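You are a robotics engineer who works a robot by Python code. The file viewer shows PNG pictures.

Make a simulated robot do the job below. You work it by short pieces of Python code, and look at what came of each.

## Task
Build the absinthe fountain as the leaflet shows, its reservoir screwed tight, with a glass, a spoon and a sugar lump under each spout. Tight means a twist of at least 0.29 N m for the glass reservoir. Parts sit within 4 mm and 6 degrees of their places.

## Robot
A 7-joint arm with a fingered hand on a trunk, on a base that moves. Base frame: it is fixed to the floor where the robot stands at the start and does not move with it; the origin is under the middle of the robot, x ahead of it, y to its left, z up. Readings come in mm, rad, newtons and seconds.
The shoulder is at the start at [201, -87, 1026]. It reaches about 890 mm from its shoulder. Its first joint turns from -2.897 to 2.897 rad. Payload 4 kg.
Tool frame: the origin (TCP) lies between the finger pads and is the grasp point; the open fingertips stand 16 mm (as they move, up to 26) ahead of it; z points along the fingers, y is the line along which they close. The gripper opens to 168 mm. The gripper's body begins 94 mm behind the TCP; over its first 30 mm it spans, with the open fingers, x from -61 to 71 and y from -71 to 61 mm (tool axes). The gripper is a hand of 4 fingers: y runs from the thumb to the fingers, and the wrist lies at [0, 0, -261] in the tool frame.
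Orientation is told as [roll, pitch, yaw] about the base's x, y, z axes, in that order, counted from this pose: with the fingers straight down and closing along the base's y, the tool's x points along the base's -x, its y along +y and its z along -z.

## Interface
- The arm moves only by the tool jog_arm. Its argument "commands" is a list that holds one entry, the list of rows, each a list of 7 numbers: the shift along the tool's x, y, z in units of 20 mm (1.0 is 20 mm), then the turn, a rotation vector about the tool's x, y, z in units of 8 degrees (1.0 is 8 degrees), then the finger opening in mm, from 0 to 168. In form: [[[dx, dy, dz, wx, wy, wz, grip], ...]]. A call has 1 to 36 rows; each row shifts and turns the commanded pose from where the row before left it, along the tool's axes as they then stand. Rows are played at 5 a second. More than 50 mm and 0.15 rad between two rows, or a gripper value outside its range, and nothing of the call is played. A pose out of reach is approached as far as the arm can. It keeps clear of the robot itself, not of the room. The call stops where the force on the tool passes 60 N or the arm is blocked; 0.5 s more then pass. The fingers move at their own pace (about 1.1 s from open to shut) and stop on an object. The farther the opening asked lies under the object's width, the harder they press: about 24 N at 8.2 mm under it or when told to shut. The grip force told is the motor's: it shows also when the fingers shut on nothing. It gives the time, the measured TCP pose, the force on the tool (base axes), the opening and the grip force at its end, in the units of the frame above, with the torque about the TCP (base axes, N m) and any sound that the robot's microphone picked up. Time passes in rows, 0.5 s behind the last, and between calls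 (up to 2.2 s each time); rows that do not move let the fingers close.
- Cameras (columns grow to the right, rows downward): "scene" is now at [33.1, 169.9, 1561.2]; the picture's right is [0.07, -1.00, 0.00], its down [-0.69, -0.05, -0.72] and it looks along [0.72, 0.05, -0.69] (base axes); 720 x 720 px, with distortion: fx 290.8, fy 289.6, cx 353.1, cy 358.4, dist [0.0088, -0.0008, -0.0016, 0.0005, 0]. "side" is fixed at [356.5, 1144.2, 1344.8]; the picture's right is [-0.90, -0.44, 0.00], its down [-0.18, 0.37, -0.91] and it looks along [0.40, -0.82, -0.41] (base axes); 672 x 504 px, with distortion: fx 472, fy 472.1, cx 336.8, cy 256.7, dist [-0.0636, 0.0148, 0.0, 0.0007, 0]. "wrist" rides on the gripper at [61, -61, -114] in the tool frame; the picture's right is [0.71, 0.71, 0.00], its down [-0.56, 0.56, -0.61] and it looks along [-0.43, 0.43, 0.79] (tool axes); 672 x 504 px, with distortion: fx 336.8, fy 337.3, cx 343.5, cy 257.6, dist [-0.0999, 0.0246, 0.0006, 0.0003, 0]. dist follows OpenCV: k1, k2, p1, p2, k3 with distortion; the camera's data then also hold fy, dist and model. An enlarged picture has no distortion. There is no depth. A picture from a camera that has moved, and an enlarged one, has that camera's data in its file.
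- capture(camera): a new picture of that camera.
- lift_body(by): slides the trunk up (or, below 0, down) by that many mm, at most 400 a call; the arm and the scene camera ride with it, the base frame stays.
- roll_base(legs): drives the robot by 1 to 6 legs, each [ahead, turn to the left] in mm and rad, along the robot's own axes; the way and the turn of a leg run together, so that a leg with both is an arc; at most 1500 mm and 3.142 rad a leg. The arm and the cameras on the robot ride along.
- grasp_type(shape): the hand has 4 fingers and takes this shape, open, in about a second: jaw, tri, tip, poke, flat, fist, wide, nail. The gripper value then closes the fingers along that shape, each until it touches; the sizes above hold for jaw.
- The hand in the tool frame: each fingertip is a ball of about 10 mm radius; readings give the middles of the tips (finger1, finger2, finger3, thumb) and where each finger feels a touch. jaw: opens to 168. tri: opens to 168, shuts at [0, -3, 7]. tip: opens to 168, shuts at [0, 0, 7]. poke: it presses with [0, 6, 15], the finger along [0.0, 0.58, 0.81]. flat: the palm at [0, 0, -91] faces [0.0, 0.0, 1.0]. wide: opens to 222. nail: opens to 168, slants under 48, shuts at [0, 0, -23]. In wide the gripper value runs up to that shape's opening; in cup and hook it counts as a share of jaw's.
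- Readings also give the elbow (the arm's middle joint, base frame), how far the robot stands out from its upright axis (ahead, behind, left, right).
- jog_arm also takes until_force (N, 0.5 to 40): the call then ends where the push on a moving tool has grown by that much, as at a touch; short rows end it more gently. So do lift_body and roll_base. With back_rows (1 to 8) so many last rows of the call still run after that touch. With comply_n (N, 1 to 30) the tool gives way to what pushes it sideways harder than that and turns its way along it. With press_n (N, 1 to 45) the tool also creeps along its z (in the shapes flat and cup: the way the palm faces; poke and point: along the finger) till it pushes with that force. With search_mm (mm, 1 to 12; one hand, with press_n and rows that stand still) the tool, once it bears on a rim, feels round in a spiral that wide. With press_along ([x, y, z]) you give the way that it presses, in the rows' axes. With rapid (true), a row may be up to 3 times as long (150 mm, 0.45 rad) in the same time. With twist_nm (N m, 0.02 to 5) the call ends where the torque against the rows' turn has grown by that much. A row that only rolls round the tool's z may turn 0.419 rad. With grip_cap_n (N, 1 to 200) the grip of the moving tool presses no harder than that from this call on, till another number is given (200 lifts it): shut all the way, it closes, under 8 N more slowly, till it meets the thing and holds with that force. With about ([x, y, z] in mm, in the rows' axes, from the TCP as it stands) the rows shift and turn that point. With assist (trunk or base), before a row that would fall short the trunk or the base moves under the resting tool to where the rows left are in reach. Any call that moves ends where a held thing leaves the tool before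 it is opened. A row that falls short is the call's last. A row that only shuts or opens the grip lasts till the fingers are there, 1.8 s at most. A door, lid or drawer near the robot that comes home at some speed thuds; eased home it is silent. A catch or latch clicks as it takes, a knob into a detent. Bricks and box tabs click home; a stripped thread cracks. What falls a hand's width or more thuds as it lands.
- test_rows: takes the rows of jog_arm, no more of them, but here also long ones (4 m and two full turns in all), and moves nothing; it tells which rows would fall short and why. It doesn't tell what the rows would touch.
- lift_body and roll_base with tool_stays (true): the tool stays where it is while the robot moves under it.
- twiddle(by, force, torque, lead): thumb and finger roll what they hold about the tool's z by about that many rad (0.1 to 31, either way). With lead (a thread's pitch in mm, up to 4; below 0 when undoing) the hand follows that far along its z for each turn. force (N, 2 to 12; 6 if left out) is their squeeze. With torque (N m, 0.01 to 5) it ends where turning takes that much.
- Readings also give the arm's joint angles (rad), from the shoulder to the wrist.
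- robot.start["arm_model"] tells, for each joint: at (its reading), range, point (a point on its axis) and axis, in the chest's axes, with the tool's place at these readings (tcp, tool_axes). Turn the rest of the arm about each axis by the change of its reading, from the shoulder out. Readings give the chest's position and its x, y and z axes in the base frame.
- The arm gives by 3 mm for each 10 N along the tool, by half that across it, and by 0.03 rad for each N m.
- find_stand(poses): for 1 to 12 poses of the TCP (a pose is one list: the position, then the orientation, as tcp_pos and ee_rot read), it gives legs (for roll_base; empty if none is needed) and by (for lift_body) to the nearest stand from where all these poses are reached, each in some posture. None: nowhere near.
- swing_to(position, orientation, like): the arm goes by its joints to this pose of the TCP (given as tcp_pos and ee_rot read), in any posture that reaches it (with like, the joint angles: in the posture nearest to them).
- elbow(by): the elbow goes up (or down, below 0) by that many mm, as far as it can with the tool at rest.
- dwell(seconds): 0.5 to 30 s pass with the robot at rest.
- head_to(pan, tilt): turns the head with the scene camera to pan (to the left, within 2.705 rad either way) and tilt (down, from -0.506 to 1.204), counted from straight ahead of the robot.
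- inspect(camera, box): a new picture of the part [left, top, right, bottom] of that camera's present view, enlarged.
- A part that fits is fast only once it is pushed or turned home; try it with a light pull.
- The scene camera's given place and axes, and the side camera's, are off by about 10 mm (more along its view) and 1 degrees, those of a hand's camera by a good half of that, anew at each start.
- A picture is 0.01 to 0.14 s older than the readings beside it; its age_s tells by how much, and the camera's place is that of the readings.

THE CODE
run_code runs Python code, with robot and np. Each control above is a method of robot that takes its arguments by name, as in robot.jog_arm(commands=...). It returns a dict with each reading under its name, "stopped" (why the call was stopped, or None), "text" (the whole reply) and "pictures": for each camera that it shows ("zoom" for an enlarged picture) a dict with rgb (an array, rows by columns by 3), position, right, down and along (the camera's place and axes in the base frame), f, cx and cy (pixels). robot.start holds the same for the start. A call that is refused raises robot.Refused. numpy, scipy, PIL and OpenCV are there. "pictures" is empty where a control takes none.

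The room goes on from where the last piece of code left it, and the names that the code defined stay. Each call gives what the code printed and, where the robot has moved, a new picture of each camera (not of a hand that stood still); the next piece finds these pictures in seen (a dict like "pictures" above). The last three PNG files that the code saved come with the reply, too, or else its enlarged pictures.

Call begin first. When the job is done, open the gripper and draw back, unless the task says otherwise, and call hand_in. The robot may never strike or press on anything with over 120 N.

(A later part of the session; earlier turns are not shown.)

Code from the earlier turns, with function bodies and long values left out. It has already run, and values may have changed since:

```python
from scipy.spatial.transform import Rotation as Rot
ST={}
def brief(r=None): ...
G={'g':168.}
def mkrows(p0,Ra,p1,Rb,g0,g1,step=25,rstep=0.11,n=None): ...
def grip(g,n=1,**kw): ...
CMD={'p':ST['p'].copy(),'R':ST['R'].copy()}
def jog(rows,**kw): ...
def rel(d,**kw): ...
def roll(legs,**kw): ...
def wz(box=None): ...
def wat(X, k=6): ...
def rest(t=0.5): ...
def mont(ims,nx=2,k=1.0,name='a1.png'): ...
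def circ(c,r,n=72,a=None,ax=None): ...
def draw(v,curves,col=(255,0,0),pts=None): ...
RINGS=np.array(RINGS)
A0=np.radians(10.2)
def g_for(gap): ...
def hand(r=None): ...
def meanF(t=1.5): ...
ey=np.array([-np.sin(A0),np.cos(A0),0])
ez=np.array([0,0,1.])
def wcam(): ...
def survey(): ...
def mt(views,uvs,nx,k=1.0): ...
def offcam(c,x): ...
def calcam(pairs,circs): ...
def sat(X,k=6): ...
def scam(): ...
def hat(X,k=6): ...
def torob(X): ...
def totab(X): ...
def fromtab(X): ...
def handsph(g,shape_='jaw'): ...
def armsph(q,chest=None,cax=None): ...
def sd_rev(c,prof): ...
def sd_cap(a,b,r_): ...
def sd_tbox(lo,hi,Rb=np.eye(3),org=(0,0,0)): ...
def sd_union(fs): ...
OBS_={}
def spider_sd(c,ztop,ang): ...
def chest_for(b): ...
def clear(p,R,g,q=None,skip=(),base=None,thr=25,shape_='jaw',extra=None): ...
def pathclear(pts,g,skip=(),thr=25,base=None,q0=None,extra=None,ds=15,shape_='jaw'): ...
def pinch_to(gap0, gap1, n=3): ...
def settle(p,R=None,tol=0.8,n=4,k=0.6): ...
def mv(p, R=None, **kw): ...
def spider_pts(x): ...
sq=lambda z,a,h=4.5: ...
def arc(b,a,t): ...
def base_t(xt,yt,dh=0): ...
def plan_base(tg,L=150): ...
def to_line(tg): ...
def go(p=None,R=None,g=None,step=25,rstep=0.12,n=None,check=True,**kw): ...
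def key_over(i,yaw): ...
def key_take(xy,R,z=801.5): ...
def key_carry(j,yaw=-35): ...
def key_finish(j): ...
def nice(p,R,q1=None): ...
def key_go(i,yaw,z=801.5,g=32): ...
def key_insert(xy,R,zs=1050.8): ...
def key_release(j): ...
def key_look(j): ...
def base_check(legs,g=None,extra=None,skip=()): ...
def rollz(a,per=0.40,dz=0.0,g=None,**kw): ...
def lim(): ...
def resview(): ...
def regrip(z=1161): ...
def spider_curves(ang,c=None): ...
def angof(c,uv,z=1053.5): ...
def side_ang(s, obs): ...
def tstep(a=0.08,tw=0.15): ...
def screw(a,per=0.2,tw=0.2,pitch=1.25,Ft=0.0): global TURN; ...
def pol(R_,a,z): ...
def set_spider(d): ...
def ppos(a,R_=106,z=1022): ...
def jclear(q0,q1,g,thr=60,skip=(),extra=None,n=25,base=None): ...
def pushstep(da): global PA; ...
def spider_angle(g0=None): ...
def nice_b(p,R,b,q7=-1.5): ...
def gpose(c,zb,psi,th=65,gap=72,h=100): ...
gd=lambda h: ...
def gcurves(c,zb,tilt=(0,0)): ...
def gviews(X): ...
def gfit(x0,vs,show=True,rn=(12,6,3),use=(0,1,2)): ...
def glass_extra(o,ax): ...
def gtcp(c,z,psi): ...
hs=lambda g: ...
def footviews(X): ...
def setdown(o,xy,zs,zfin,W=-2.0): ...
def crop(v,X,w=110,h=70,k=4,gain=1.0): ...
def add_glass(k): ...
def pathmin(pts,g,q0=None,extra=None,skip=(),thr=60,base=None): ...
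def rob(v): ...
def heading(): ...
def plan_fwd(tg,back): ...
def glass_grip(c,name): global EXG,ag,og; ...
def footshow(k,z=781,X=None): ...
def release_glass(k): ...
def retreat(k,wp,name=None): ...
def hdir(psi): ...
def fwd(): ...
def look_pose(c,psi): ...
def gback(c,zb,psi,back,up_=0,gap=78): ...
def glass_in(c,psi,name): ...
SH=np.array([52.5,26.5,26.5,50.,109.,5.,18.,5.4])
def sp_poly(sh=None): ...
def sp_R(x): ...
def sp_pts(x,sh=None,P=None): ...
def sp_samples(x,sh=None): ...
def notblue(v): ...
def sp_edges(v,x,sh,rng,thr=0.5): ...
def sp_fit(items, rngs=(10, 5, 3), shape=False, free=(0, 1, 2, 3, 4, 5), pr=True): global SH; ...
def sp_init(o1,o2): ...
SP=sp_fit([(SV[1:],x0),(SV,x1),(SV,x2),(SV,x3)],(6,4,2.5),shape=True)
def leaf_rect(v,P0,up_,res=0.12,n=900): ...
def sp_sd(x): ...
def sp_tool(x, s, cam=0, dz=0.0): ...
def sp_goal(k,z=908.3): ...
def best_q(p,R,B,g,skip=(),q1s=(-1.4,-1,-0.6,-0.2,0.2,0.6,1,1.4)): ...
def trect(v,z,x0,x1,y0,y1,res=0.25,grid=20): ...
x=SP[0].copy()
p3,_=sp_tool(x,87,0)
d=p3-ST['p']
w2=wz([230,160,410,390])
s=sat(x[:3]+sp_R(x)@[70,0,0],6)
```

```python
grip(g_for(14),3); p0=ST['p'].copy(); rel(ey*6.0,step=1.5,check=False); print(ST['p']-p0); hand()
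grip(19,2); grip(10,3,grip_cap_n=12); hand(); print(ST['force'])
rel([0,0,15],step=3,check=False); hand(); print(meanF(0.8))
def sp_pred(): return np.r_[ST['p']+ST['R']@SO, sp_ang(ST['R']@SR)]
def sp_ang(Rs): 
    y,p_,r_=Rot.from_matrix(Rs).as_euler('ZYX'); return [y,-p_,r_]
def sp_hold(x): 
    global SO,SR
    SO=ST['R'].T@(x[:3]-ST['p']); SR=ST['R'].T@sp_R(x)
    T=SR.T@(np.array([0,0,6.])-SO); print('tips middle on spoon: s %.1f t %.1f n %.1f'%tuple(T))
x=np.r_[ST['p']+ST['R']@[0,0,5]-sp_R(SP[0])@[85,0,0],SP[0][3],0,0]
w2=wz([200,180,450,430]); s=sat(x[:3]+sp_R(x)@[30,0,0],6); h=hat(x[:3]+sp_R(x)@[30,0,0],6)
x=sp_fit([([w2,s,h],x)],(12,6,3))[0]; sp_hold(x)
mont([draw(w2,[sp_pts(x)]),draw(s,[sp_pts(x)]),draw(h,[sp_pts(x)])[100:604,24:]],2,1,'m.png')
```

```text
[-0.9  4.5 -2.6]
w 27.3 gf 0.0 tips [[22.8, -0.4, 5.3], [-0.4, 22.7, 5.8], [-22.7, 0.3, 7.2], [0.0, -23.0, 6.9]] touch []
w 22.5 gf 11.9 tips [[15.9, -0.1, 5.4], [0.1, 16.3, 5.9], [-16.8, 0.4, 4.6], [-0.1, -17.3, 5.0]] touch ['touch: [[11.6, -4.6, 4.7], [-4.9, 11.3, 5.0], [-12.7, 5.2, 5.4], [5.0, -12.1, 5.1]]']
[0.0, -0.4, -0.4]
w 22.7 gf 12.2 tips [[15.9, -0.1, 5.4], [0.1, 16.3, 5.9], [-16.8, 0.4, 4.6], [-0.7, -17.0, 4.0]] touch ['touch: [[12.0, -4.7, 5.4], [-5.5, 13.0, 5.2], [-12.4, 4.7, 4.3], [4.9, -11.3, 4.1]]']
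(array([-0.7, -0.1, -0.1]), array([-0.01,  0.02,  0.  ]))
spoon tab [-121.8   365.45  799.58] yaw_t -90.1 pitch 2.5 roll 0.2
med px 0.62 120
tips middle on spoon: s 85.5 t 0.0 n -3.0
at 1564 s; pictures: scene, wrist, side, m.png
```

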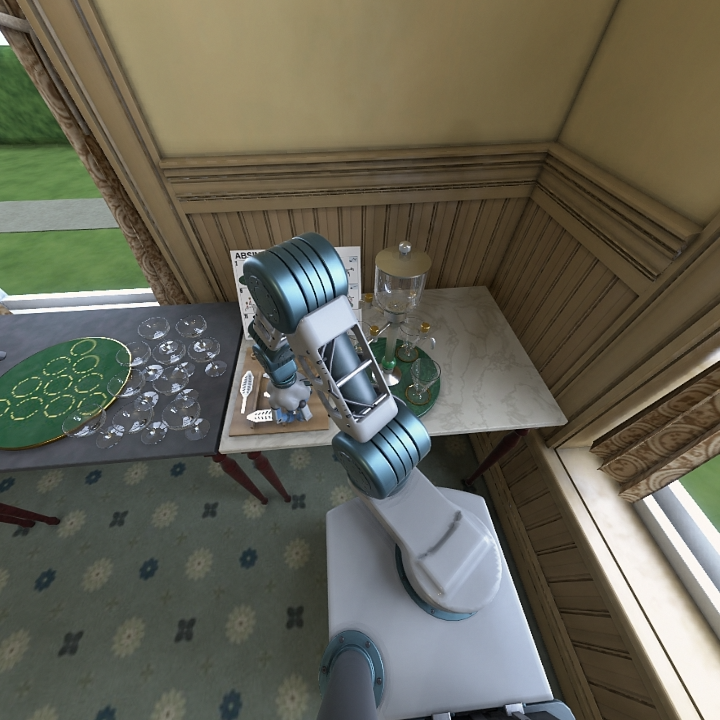

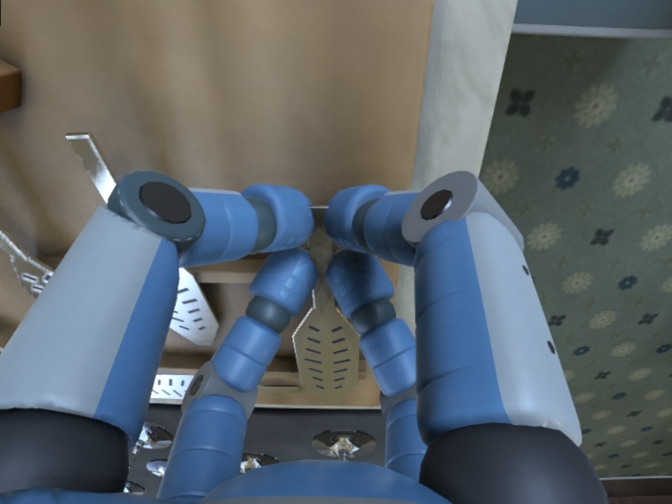

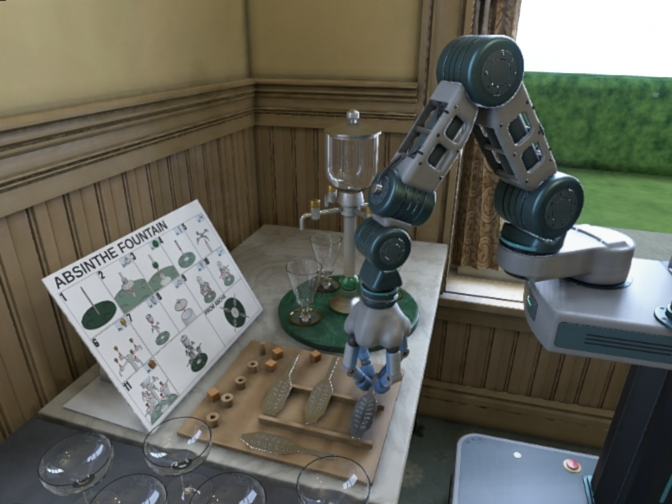

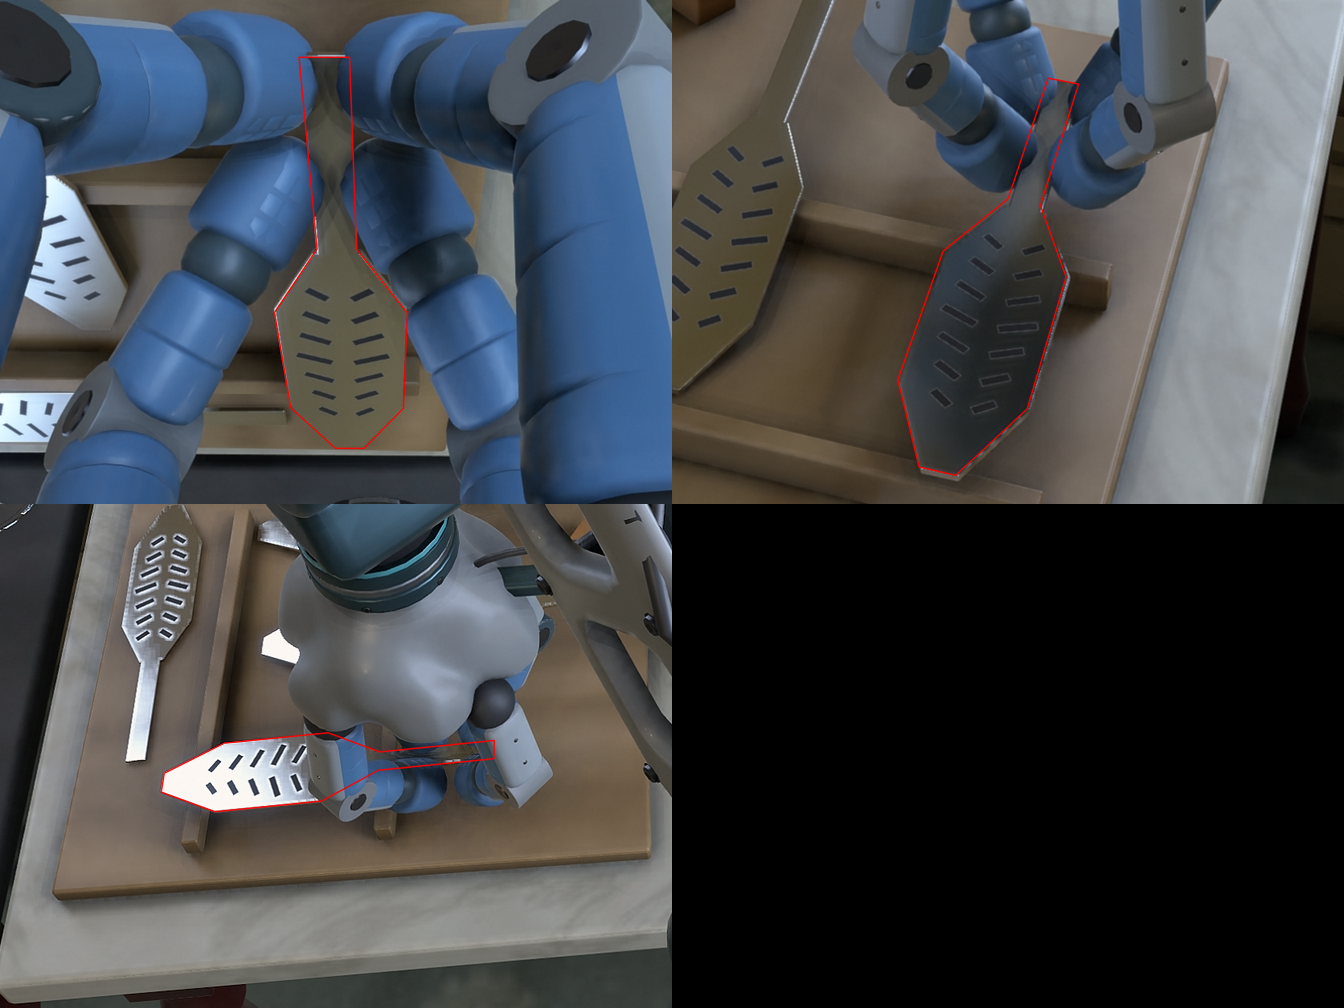

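```python
OBS_.pop('sp0',None)
def sp_extra():
    P=np.array([[s_,t_*np.interp(s_,[-SH[0],-SH[1],SH[2],SH[3],SH[4]],[SH[5],SH[6],SH[6],SH[7],SH[7]]),-1] for s_ in np.linspace(-SH[0],SH[4],14) for t_ in (-1,0,1)])
    return np.c_[SO+P@SR.T,np.ones(len(P))]
def sp_tcp(x):
    R=sp_R(x)@SR.T; return x[:3]-R@SO,R
def sp_at(xt,yt,z,ang):
    # tcp at table (xt,yt), level spoon at height z with the handle toward ang
    x=np.r_[0,0,z,A0+np.radians(ang),0,0]; p,R=sp_tcp(x); return np.r_[fromtab([xt,yt,0])[:2],p[2]],R
def run(pts,step=15,rstep=0.1,**kw):
    for p,R in pts:
        r=go(p,R,step=step,rstep=rstep,**kw)
        if r['stopped']: return False
    return True
EXS=sp_extra()
way=[(ST['p'],ST['R']),(ST['p']+ez*60,ST['R']),sp_at(-70,330,930,-90),sp_at(-50,330,930,-165),sp_at(-30,330,930,-240),sp_at(-20,330,930,-315)]
res,e,q=pathmin(way,16,extra=EXS,thr=60); print(res,e,q)
if e<2 and all(d>10 for d,_,_ in res):
    run(way[1:],rstep=0.12); brief(); hand()
    if base_check([[78,0]],g=16,extra=EXS):
        roll([[78,0]]); print(totab([*ST['robot x, y, heading'][:2],0]))
        xg_=sp_goal(2,922); way=[(ST['p'],ST['R']),sp_at(135,235,925,45),sp_tcp(xg_)]
        print(pathmin(way,16,extra=EXS,thr=60))
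```

```text
[(14.9, 'railR', 't1'), (15.8, 'railL', 'held'), (18.4, 'tray', 't3'), (28.1, 'table', 't3'), (36.4, 'sp3', 'held'), (47.5, 'G3', 'cam'), (51.2, 'sp1', 'k3')] 0.0 [-1.02  0.56  0.6   1.48  0.04  1.11  2.01]
t 1575.4 tcp [684.6 569.3 931.1] rot [0.033, -0.029, -2.971] F [ 0.4 -0.8  0. ] M [-0.01, -0.01, 0.01] w 21.3 gf 11.8 q [-1.0, 0.52, 0.59, 1.49, 0.04, 1.1, 2.02] 
w 21.3 gf 11.8 tips [[15.9, -0.1, 5.4], [-0.4, 16.0, 4.9], [-15.6, -0.4, 4.8], [-0.4, -16.7, 5.1]] touch ['touch: [[10.3, -4.9, 4.6], [-4.8, 11.8, 5.2], [-11.5, 4.9, 4.3], [5.7, -12.3, 5.2]]']
base ymin -265 xmin -820 leg 158 [] end [-481.68    2.73] 0.001
base [287.3, 157.5, 0.176]
[-482.54   -4.62    0.  ]
([(13.7, 'G2', 'held'), (32.8, 'spider', 'palm'), (48.9, 'rod', 'held'), (53.7, 'kk1', 'palm'), (56.2, 'res', 'fore')], np.float64(0.0), array([-0.72,  0.62,  0.62,  1.47,  0.07,  1.08,  1.62]))
at 1577 s; pictures: scene, wrist, side
```

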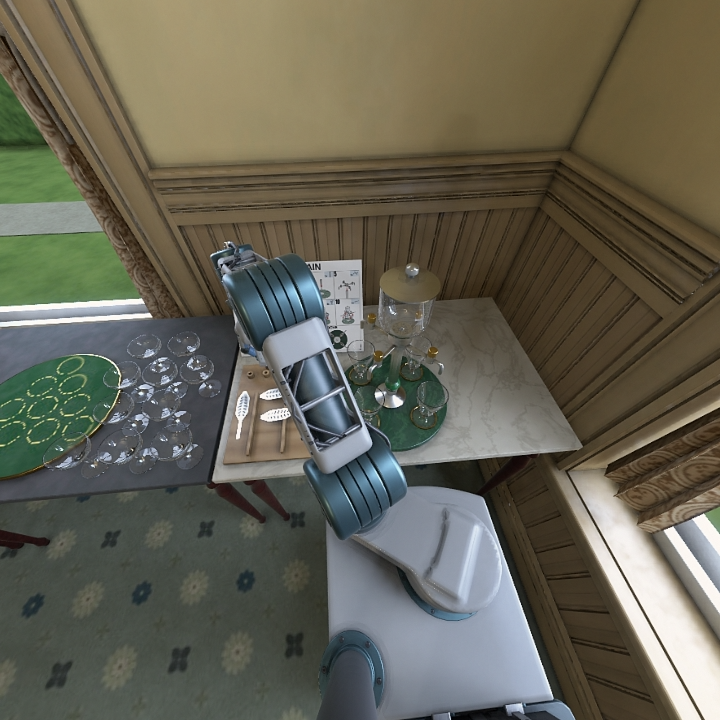

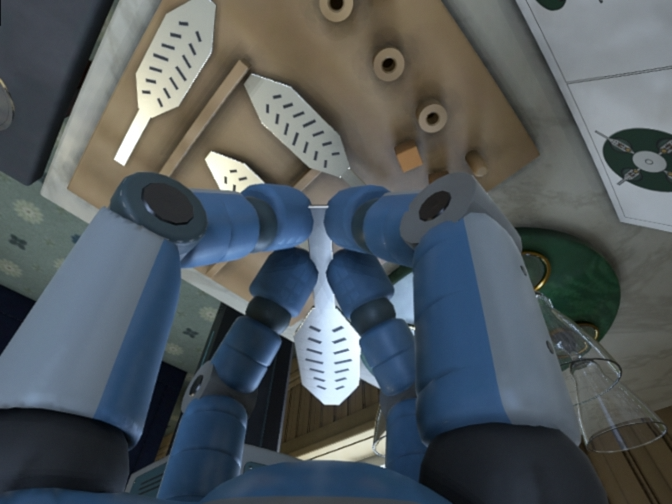

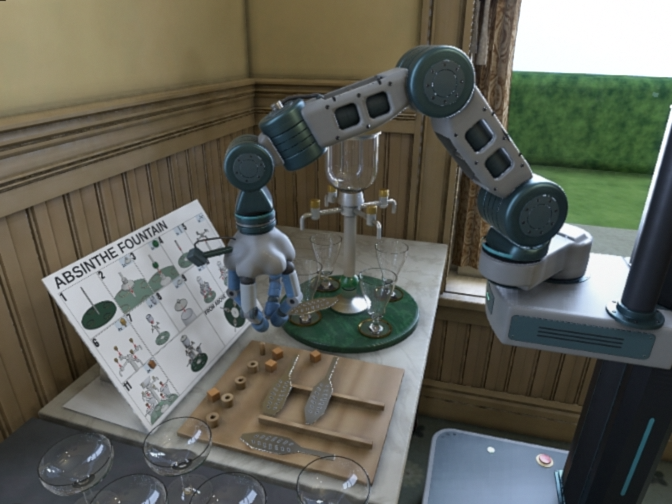

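```python
def sp_look(x=None,use=(0,1),rn=(10,5,3),extra=[],free=(0,1,2,3,4,5),hold=True):
    x=sp_pred() if x is None else x
    c_=x[:3]+sp_R(x)@[20,0,0]; vs=[wat(c_,2.0),sat(c_,6),hat(c_,6)]
    xf=sp_fit([([vs[i] for i in use],x)],rn,free=free)[0]; print('moved',xf[:3]-x[:3],np.degrees(xf[3:]-x[3:]))
    if hold: sp_hold(xf)
    cv_=[sp_pts(xf)]+extra
    mont([draw(vs[0],cv_),draw(vs[1],cv_),draw(vs[2],cv_)[100:604,24:]],2,1,'m.png'); return xf,vs
x,_=sp_look()
EXS=sp_extra(); way=[sp_at(135,235,925,45),sp_at(150,175,924,45)]
run(way,step=10); brief(); print(clear(ST['p'],ST['R'],16,ST['joint angles'],thr=80))
```

```text
spoon tab [ -1.78 267.83 928.34] yaw_t 45.1 pitch -0.3 roll -1.3
med px 0.48 79
moved [ 0.13 -0.43 -0.92] [ 0.09 -0.44 -1.4 ]
tips middle on spoon: s 85.8 t 0.3 n -1.4
t 1582.0 tcp [876.3 444.9 928. ] rot [0.014, -0.045, -2.97] F [0.  0.6 0.1] M [0.02, -0.03, 0.01] w 21.3 gf 11.7 q [-0.71, 0.56, 0.66, 1.39, 0.01, 1.14, 1.72] 
[(50.3, 'G2', 'f1'), (58.5, 'spider', 'palm'), (68.0, 'res', 'fore'), (79.7, 'kk1', 'palm')]
at 1582 s; pictures: scene, wrist, side, m.png
```

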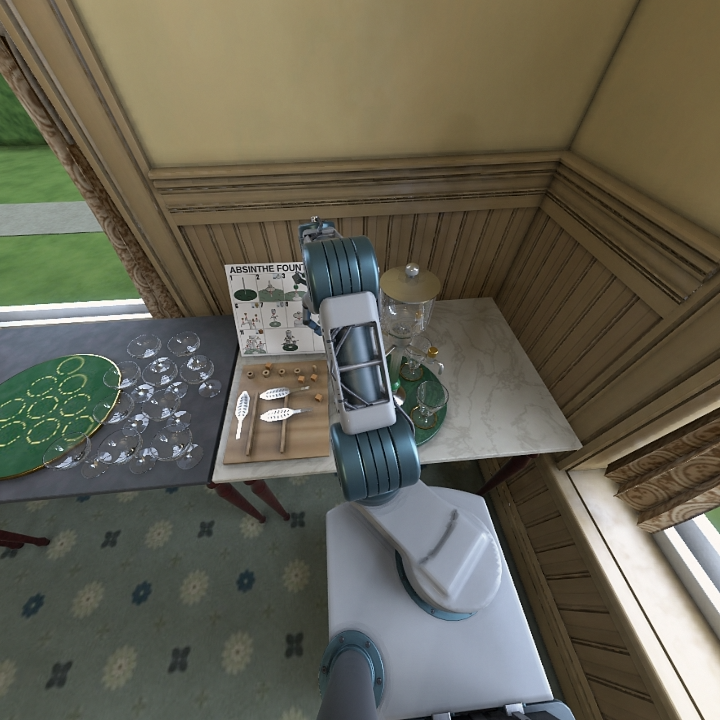

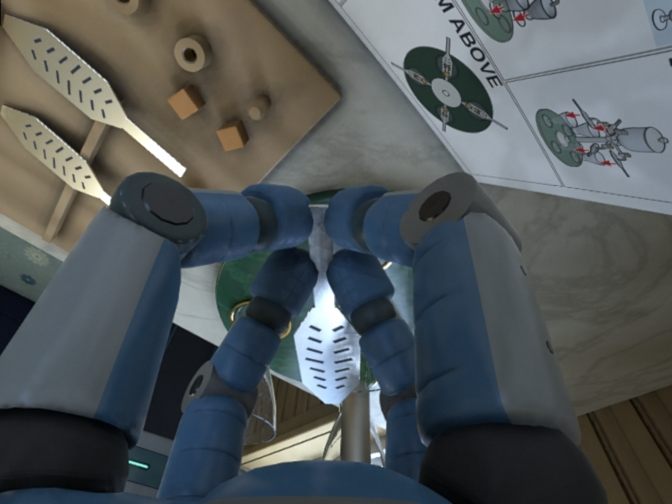

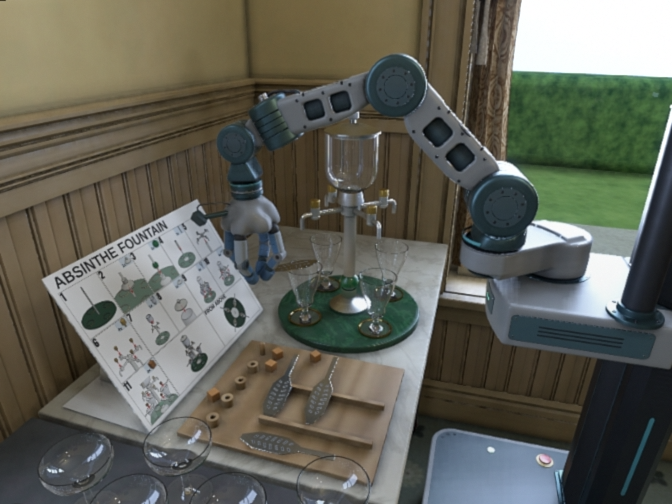

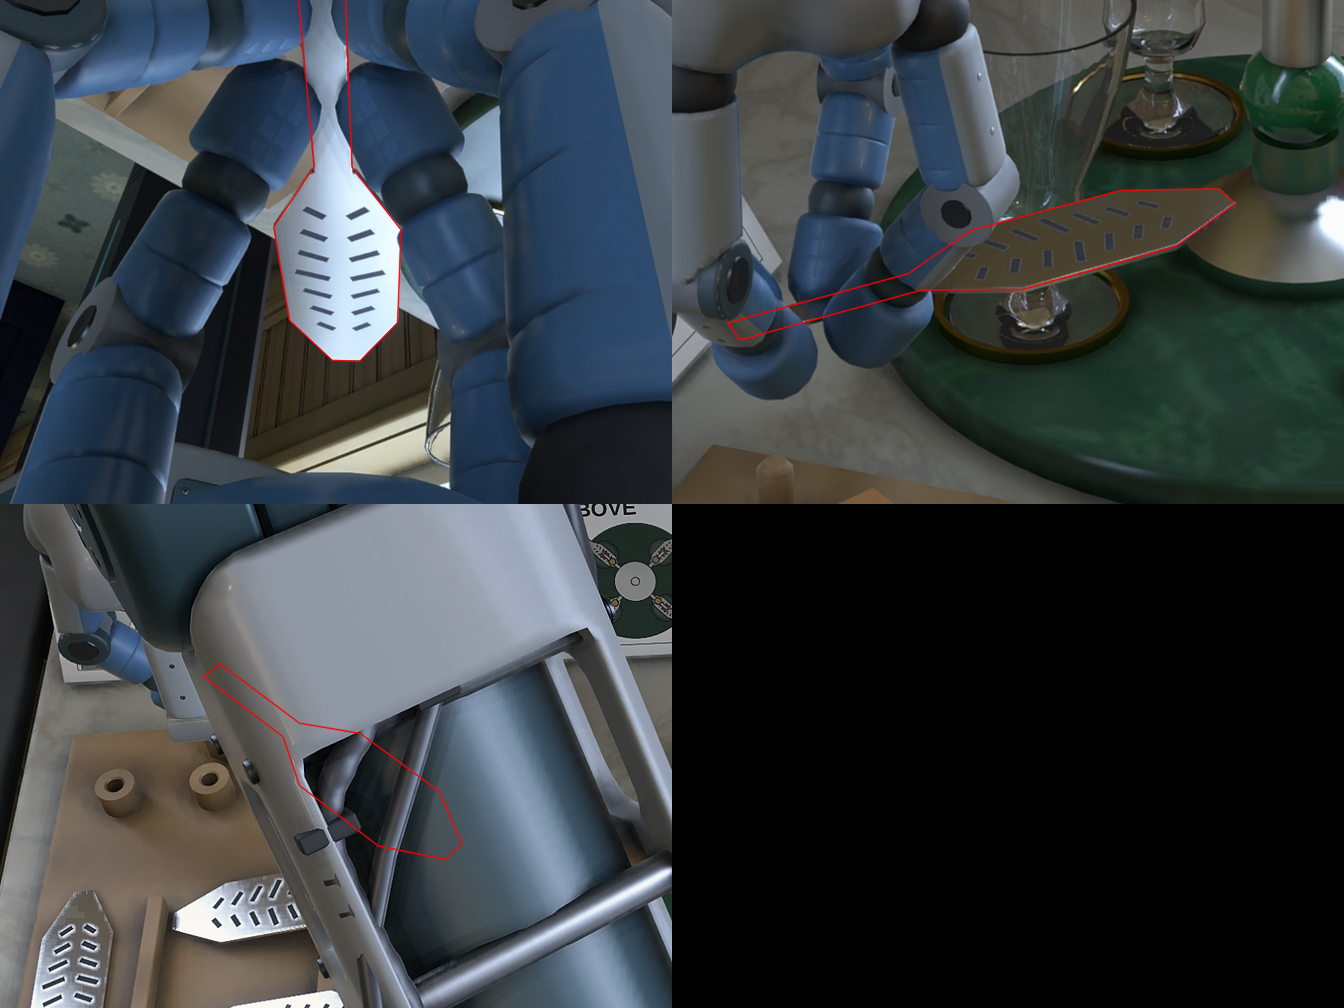

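```python
GOAL=sp_goal(2,908.3); GOAL[:2]+=[0,0.5]
def above(dz): 
    g_=GOAL.copy(); g_[2]+=dz; return g_
p,R=sp_tcp(above(9)); go(p,R,step=8,until_force=4); settle(p,R,tol=0.7,n=4); brief(); print(clear(ST['p'],ST['R'],16,ST['joint angles'],thr=60))
x,vs=sp_look(extra=[circ([*RINGS[2][:2],906.3],38.8)]); print('err',x[:3]-GOAL[:3],np.degrees(x[3:]-GOAL[3:]))
```

```text
settled [-0.94  1.16  0.51] [-0.001, 0.002, 0.004]
t 1588.3 tcp [876.9 412.  921.4] rot [0.013, -0.04, -2.977] F [-0.2  0.3 -0.3] M [0.02, 0.03, 0.01] w 20.9 gf 12.3 q [-0.7, 0.6, 0.62, 1.48, 0.02, 1.08, 1.66] 
[(25.1, 'G2', 't1'), (31.5, 'spider', 'palm'), (48.7, 'res', 'fore'), (53.4, 'kk1', 'palm')]
spoon tab [ 81.98  81.36 916.92] yaw_t 45.3 pitch 0.5 roll 1.5
med px 0.26 84
moved [-0.    0.61  0.25] [0.58 0.39 1.6 ]
tips middle on spoon: s 85.3 t -1.0 n -2.2
err [ 0.64 -0.34  8.62] [0.34 0.47 1.54]
at 1588 s; pictures: scene, wrist, side, m.png
```

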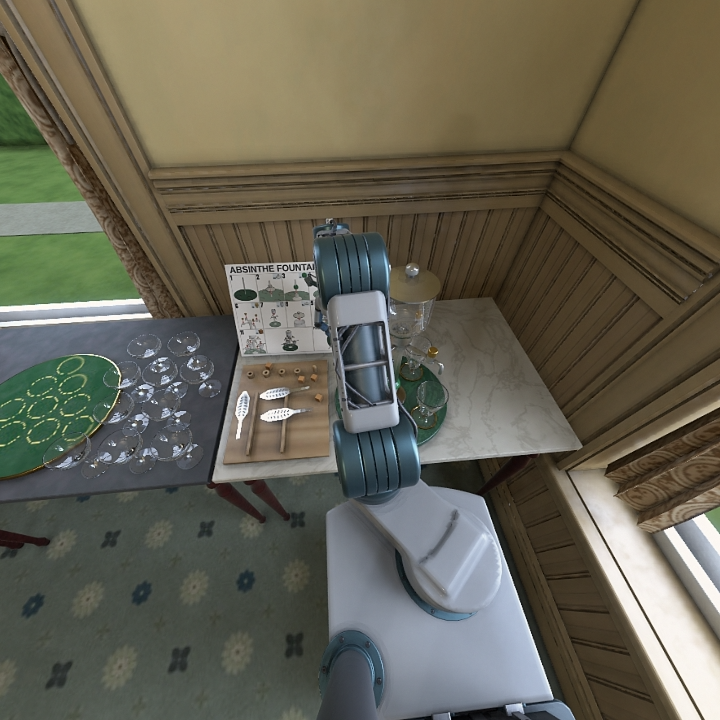

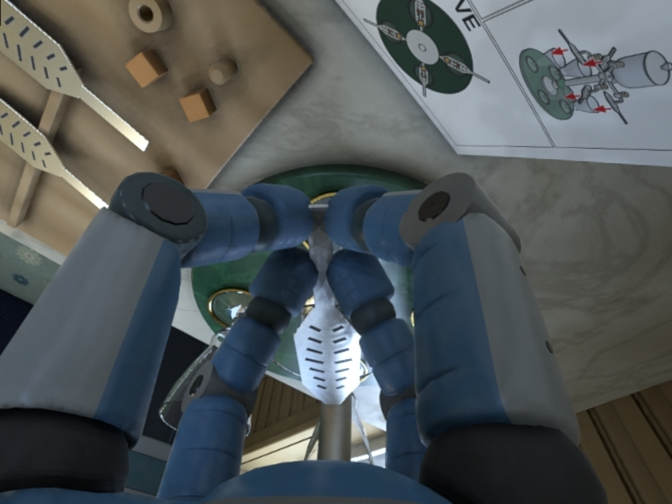

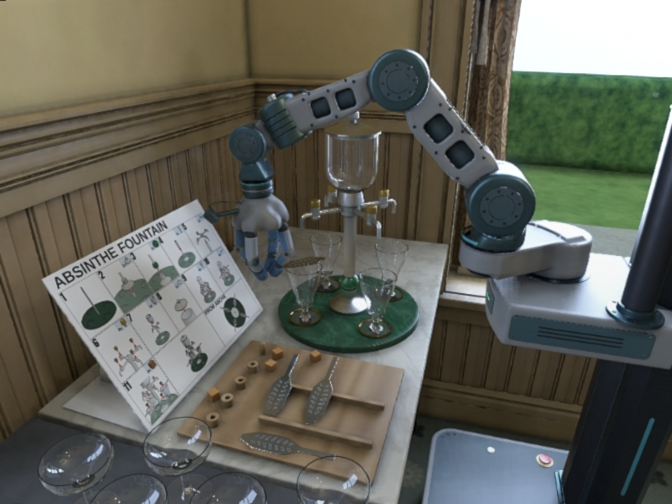

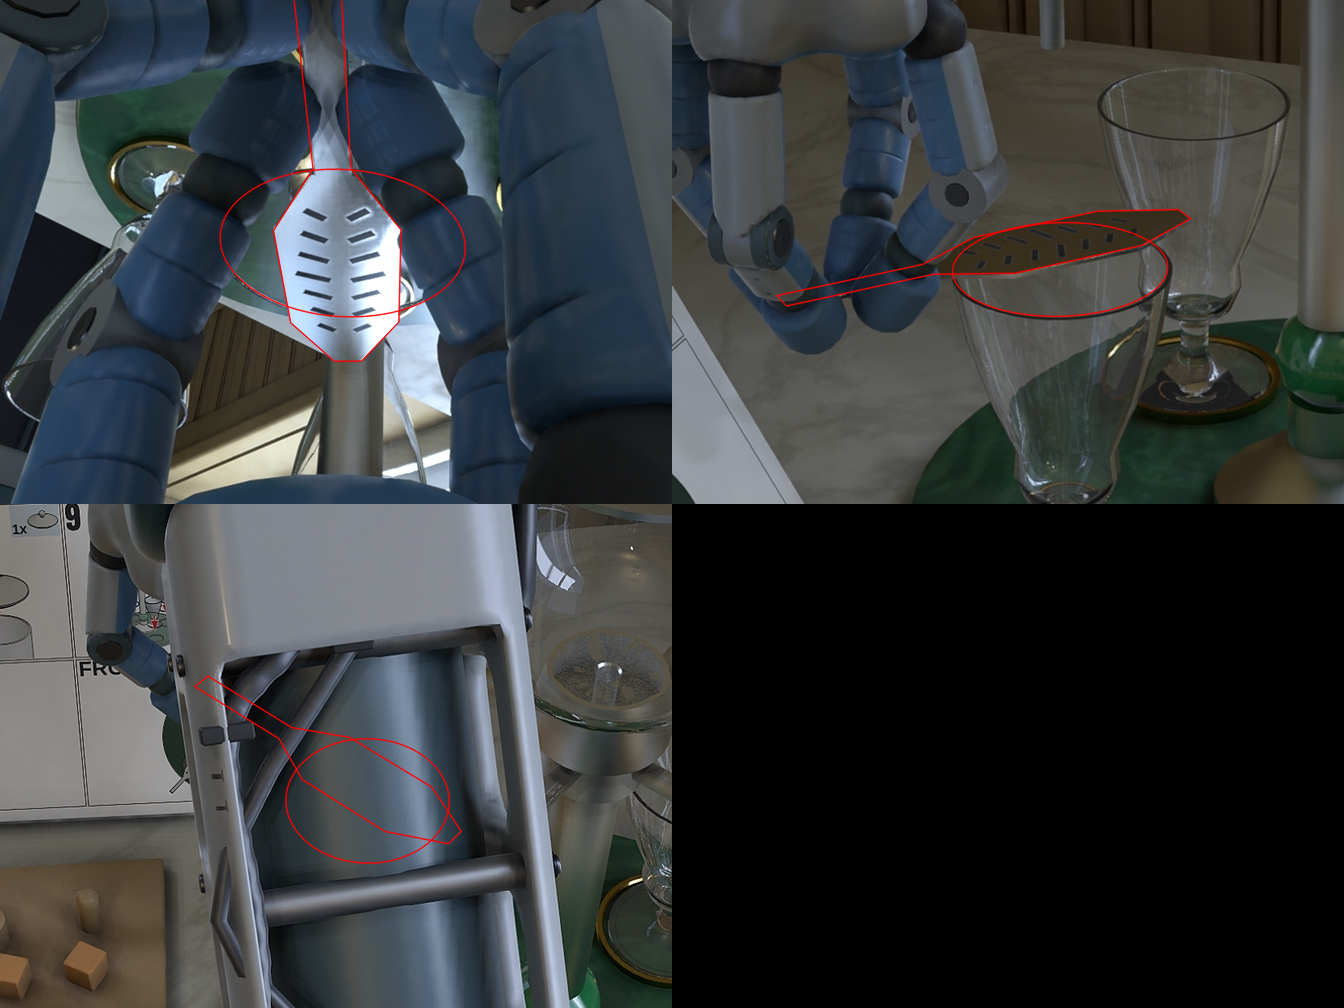

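```python
def sp_down(dzs=(5,2.5,0.6)):
    for dz in dzs:
        x=sp_pred(); e=above(dz)[:3]-x[:3]; e[:2]*=0.6
        r=rel(e,step=1.5,check=False,until_force=3); F,M=meanF(0.6); x=sp_pred()
        print(dz,'err',x[:3]-GOAL[:3],np.degrees(x[3:]-GOAL[3:]),'F',F,'M',M)
sp_down()
x,vs=sp_look(extra=[circ([*RINGS[2][:2],906.3],38.8)],hold=False); print('err',x[:3]-GOAL[:3],np.degrees(x[3:]-GOAL[3:]))
```

```text
5 err [-1.56  1.56  5.02] [0.34 0.47 1.54] F [0.1 0.1 0.1] M [-0.02 -0.01  0.01]
2.5 err [ 0.14 -0.14  3.12] [0.34 0.47 1.54] F [-0.2  0.3 -0.7] M [0.02 0.01 0.04]
0.6 err [0.54 0.46 2.82] [0.34 0.47 1.54] F [1.2 1.1 0.1] M [ 0.02 -0.03 -0.01]
spoon tab [ 81.99  82.04 910.15] yaw_t 45.1 pitch 0.3 roll 1.5
med px 0.22 81
moved [-0.01 -0.13 -0.96] [-0.24 -0.17 -0.02]
err [0.53 0.33 1.85] [0.1  0.3  1.52]
at 1593 s; pictures: scene, wrist, side, m.png
```

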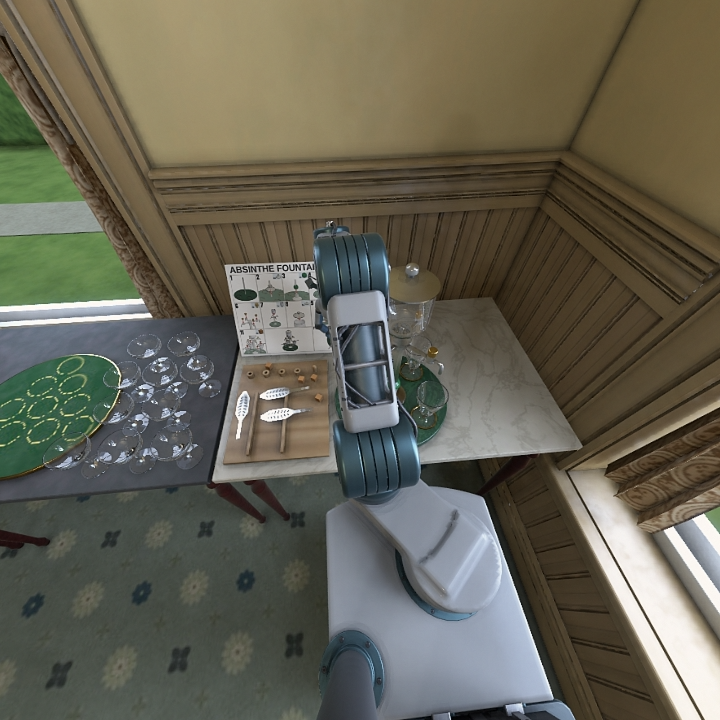

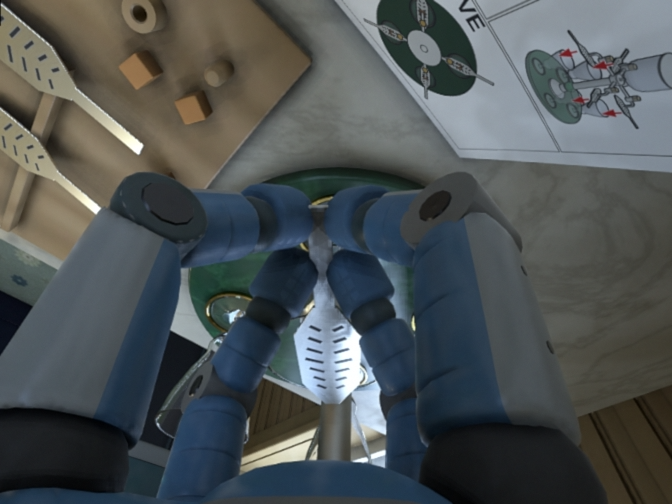

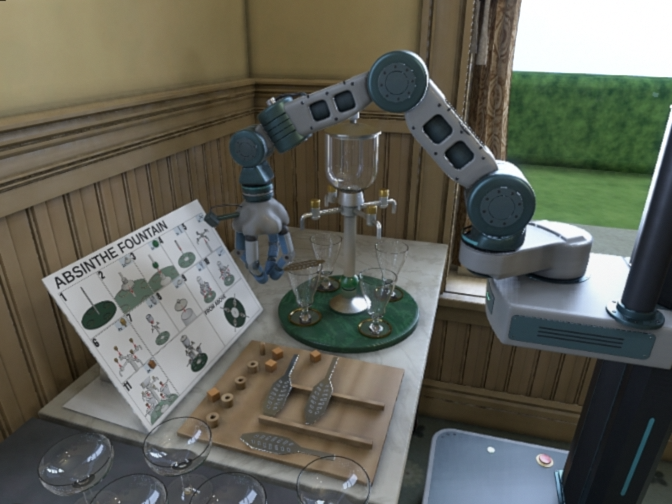

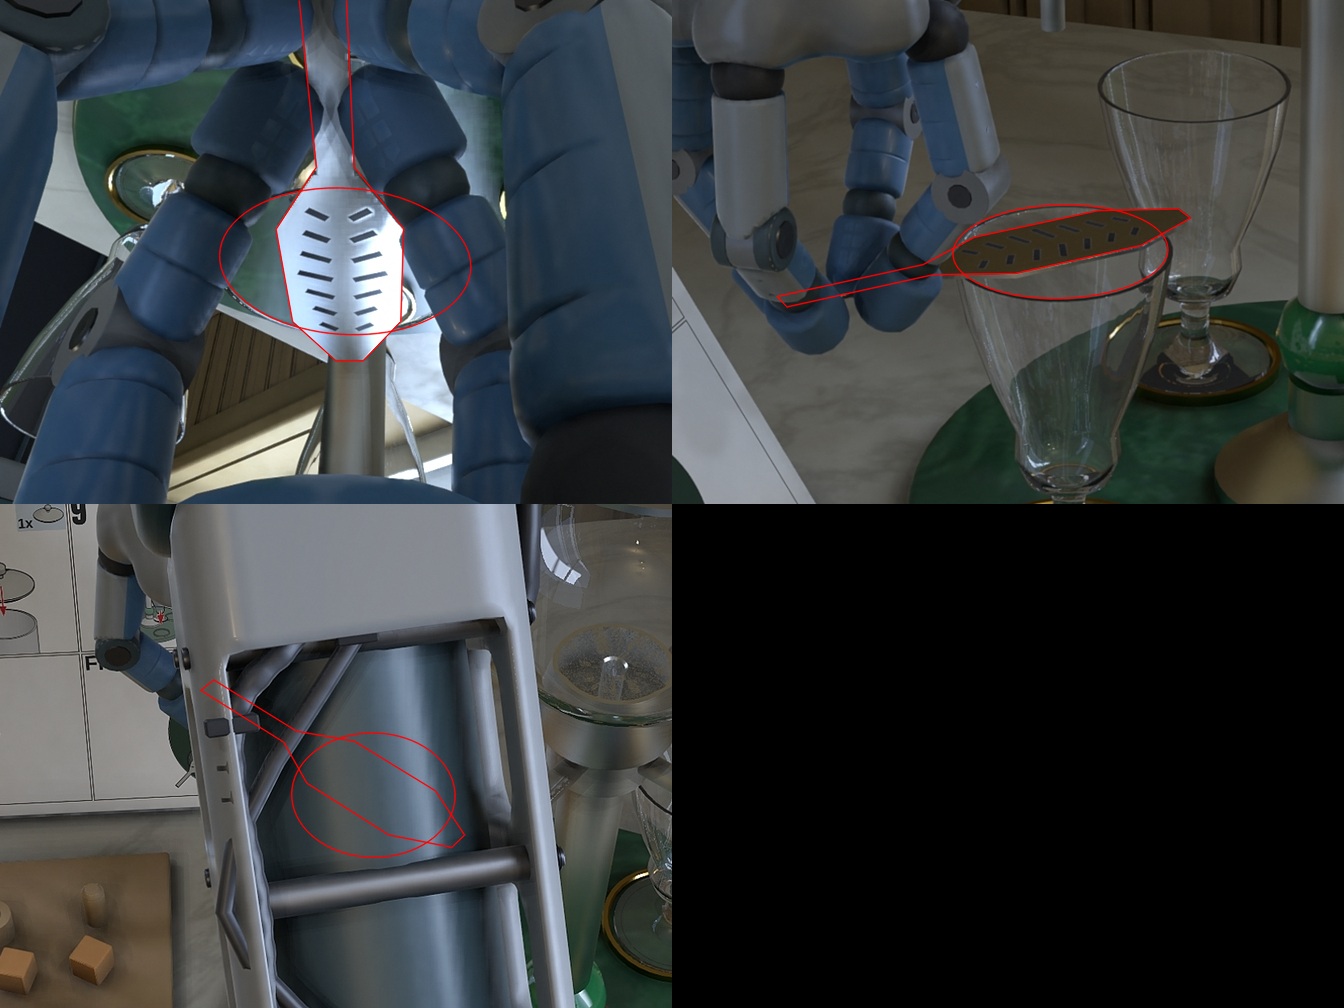

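```python
rel([0,0,-1.6],step=0.8,check=False); print(meanF(0.6),sp_pred()[:3]-GOAL[:3])
x=sp_pred(); grip(17,2); grip(22,2); grip(30,2); grip(42,2); hand()
x,vs=sp_look(x=x,extra=[circ([*RINGS[2][:2],906.3],38.8)],hold=False); print('err',x[:3]-GOAL[:3],np.degrees(x[3:]-GOAL[3:]))
```

```text
(array([-0.8, -0.4,  0.1]), array([-0.02, -0.01, -0.03])) [0.11 0.01 0.52]
w 42.9 gf 0.1 tips [[30.9, 0.1, 6.8], [0.2, 31.1, 5.1], [-30.8, 0.6, 5.6], [-1.0, -29.7, 5.9]] touch []
spoon tab [ 79.65  79.5  907.99] yaw_t 45.2 pitch 0.0 roll 0.6
med px 0.24 103
moved [-1.43 -2.6  -0.82] [-0.21 -0.47 -0.95]
err [-1.32 -2.58 -0.31] [0.19 0.   0.59]
at 1598 s; pictures: scene, wrist, side, m.png
```

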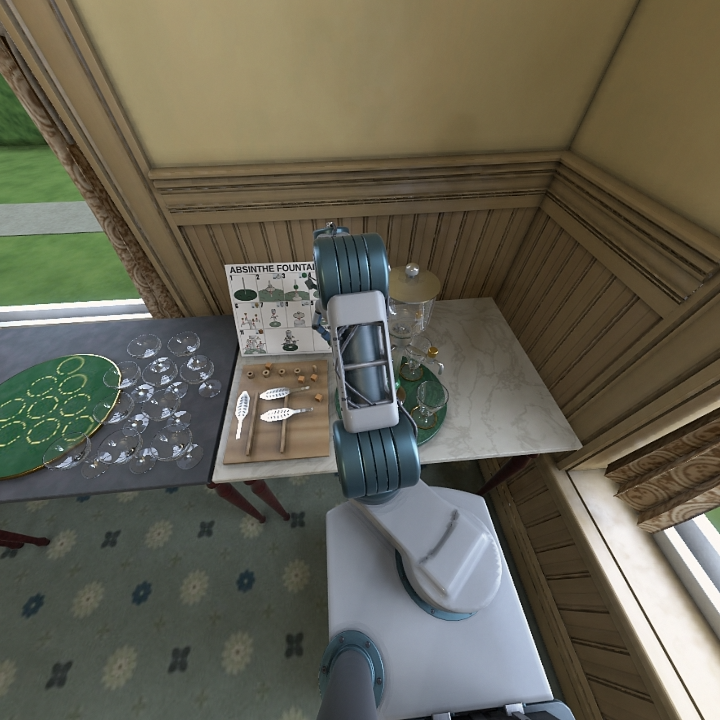

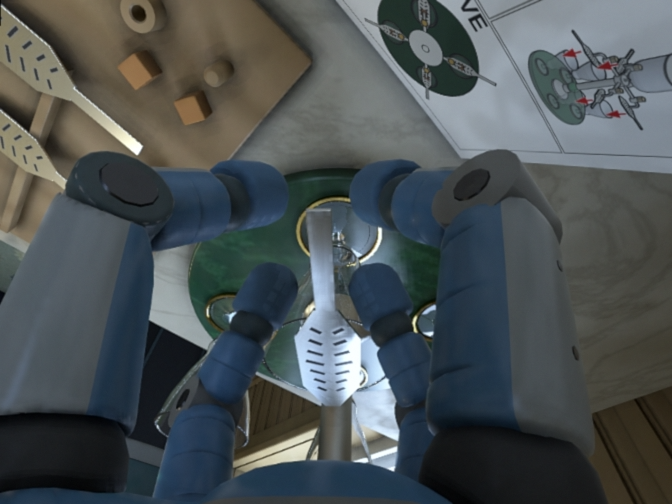

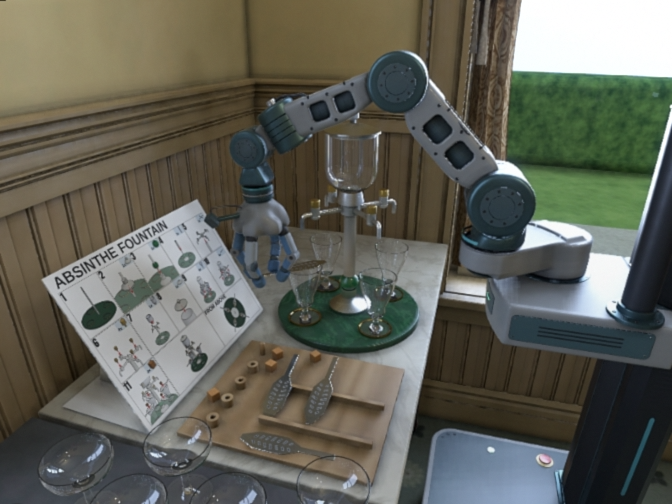

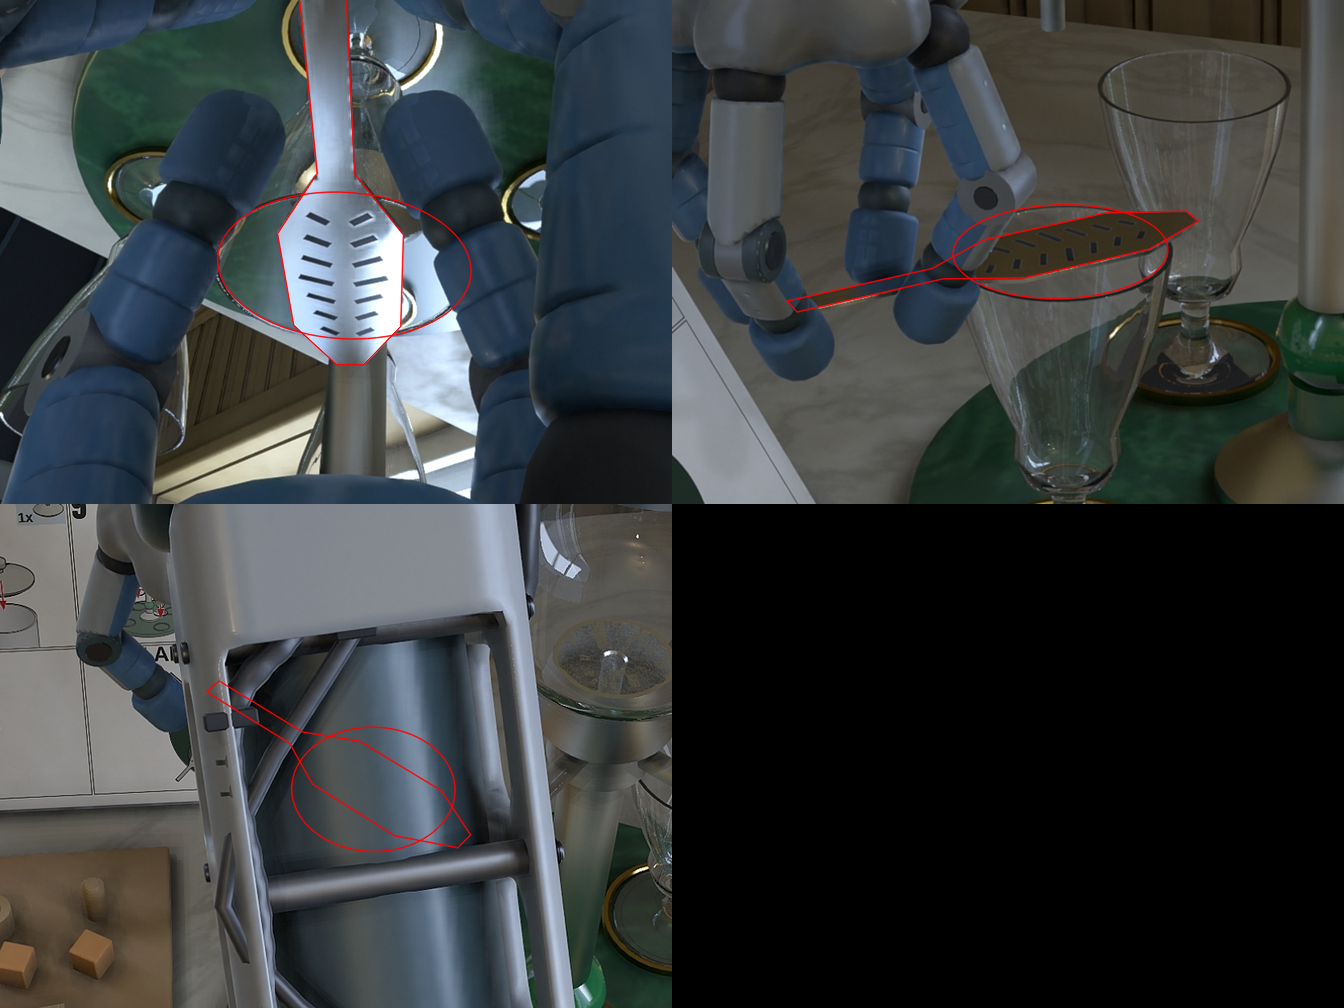

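```python
def rel_sp(x):
    T=sp_R(x).T@(ST['p']+ST['R']@[0,0,6.]-x[:3]); return T
def sp_nudge(x,g1=16,cap=3):
    T=rel_sp(x); print('tips on spoon',T)
    rel(sp_R(x)@[0,-T[1],0],step=1,check=False) if abs(T[1])>0.8 else None
    grip(26,2); grip(g1,4,grip_cap_n=cap); hand()
    x1,_=sp_look(x=x,rn=(8,4,2.5)); d=GOAL[:3]-x1[:3]; d[2]=0; print('pull',d)
    rel(d,step=0.7,check=False); rest(0.5); x2,_=sp_look(x=x1+np.r_[d,0,0,0],rn=(8,4,2.5)); print('err',x2[:3]-GOAL[:3],np.degrees(x2[3:]-GOAL[3:]))
    return x2
x=sp_nudge(x)
```

```text
tips on spoon [88.22 -0.31 -0.59]
w 22.5 gf 3.0 tips [[18.6, -0.8, 5.5], [-0.1, 19.7, 4.7], [-19.7, -0.1, 6.4], [0.6, -19.0, 5.7]] touch ['touch: [[12.2, -5.3, 6.0], [-6.4, 13.3, 5.6], [-12.1, 6.1, 4.9], [6.7, -12.5, 6.0]]']
spoon tab [ 79.    78.84 908.1 ] yaw_t 45.3 pitch 0.1 roll 0.7
med px 0.26 93
moved [-0.53 -0.77  0.11] [0.13 0.08 0.06]
tips middle on spoon: s 89.2 t -0.5 n -0.8
pull [1.84 3.35 0.  ]
spoon tab [ 82.17  81.44 908.37] yaw_t 45.3 pitch -0.8 roll 0.7
med px 0.22 90
moved [ 0.81 -0.23  0.27] [-0.   -0.85  0.06]
tips middle on spoon: s 88.1 t -0.2 n -1.9
err [ 0.81 -0.23  0.07] [ 0.32 -0.77  0.72]
at 1603 s; pictures: scene, wrist, side, m.png
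```

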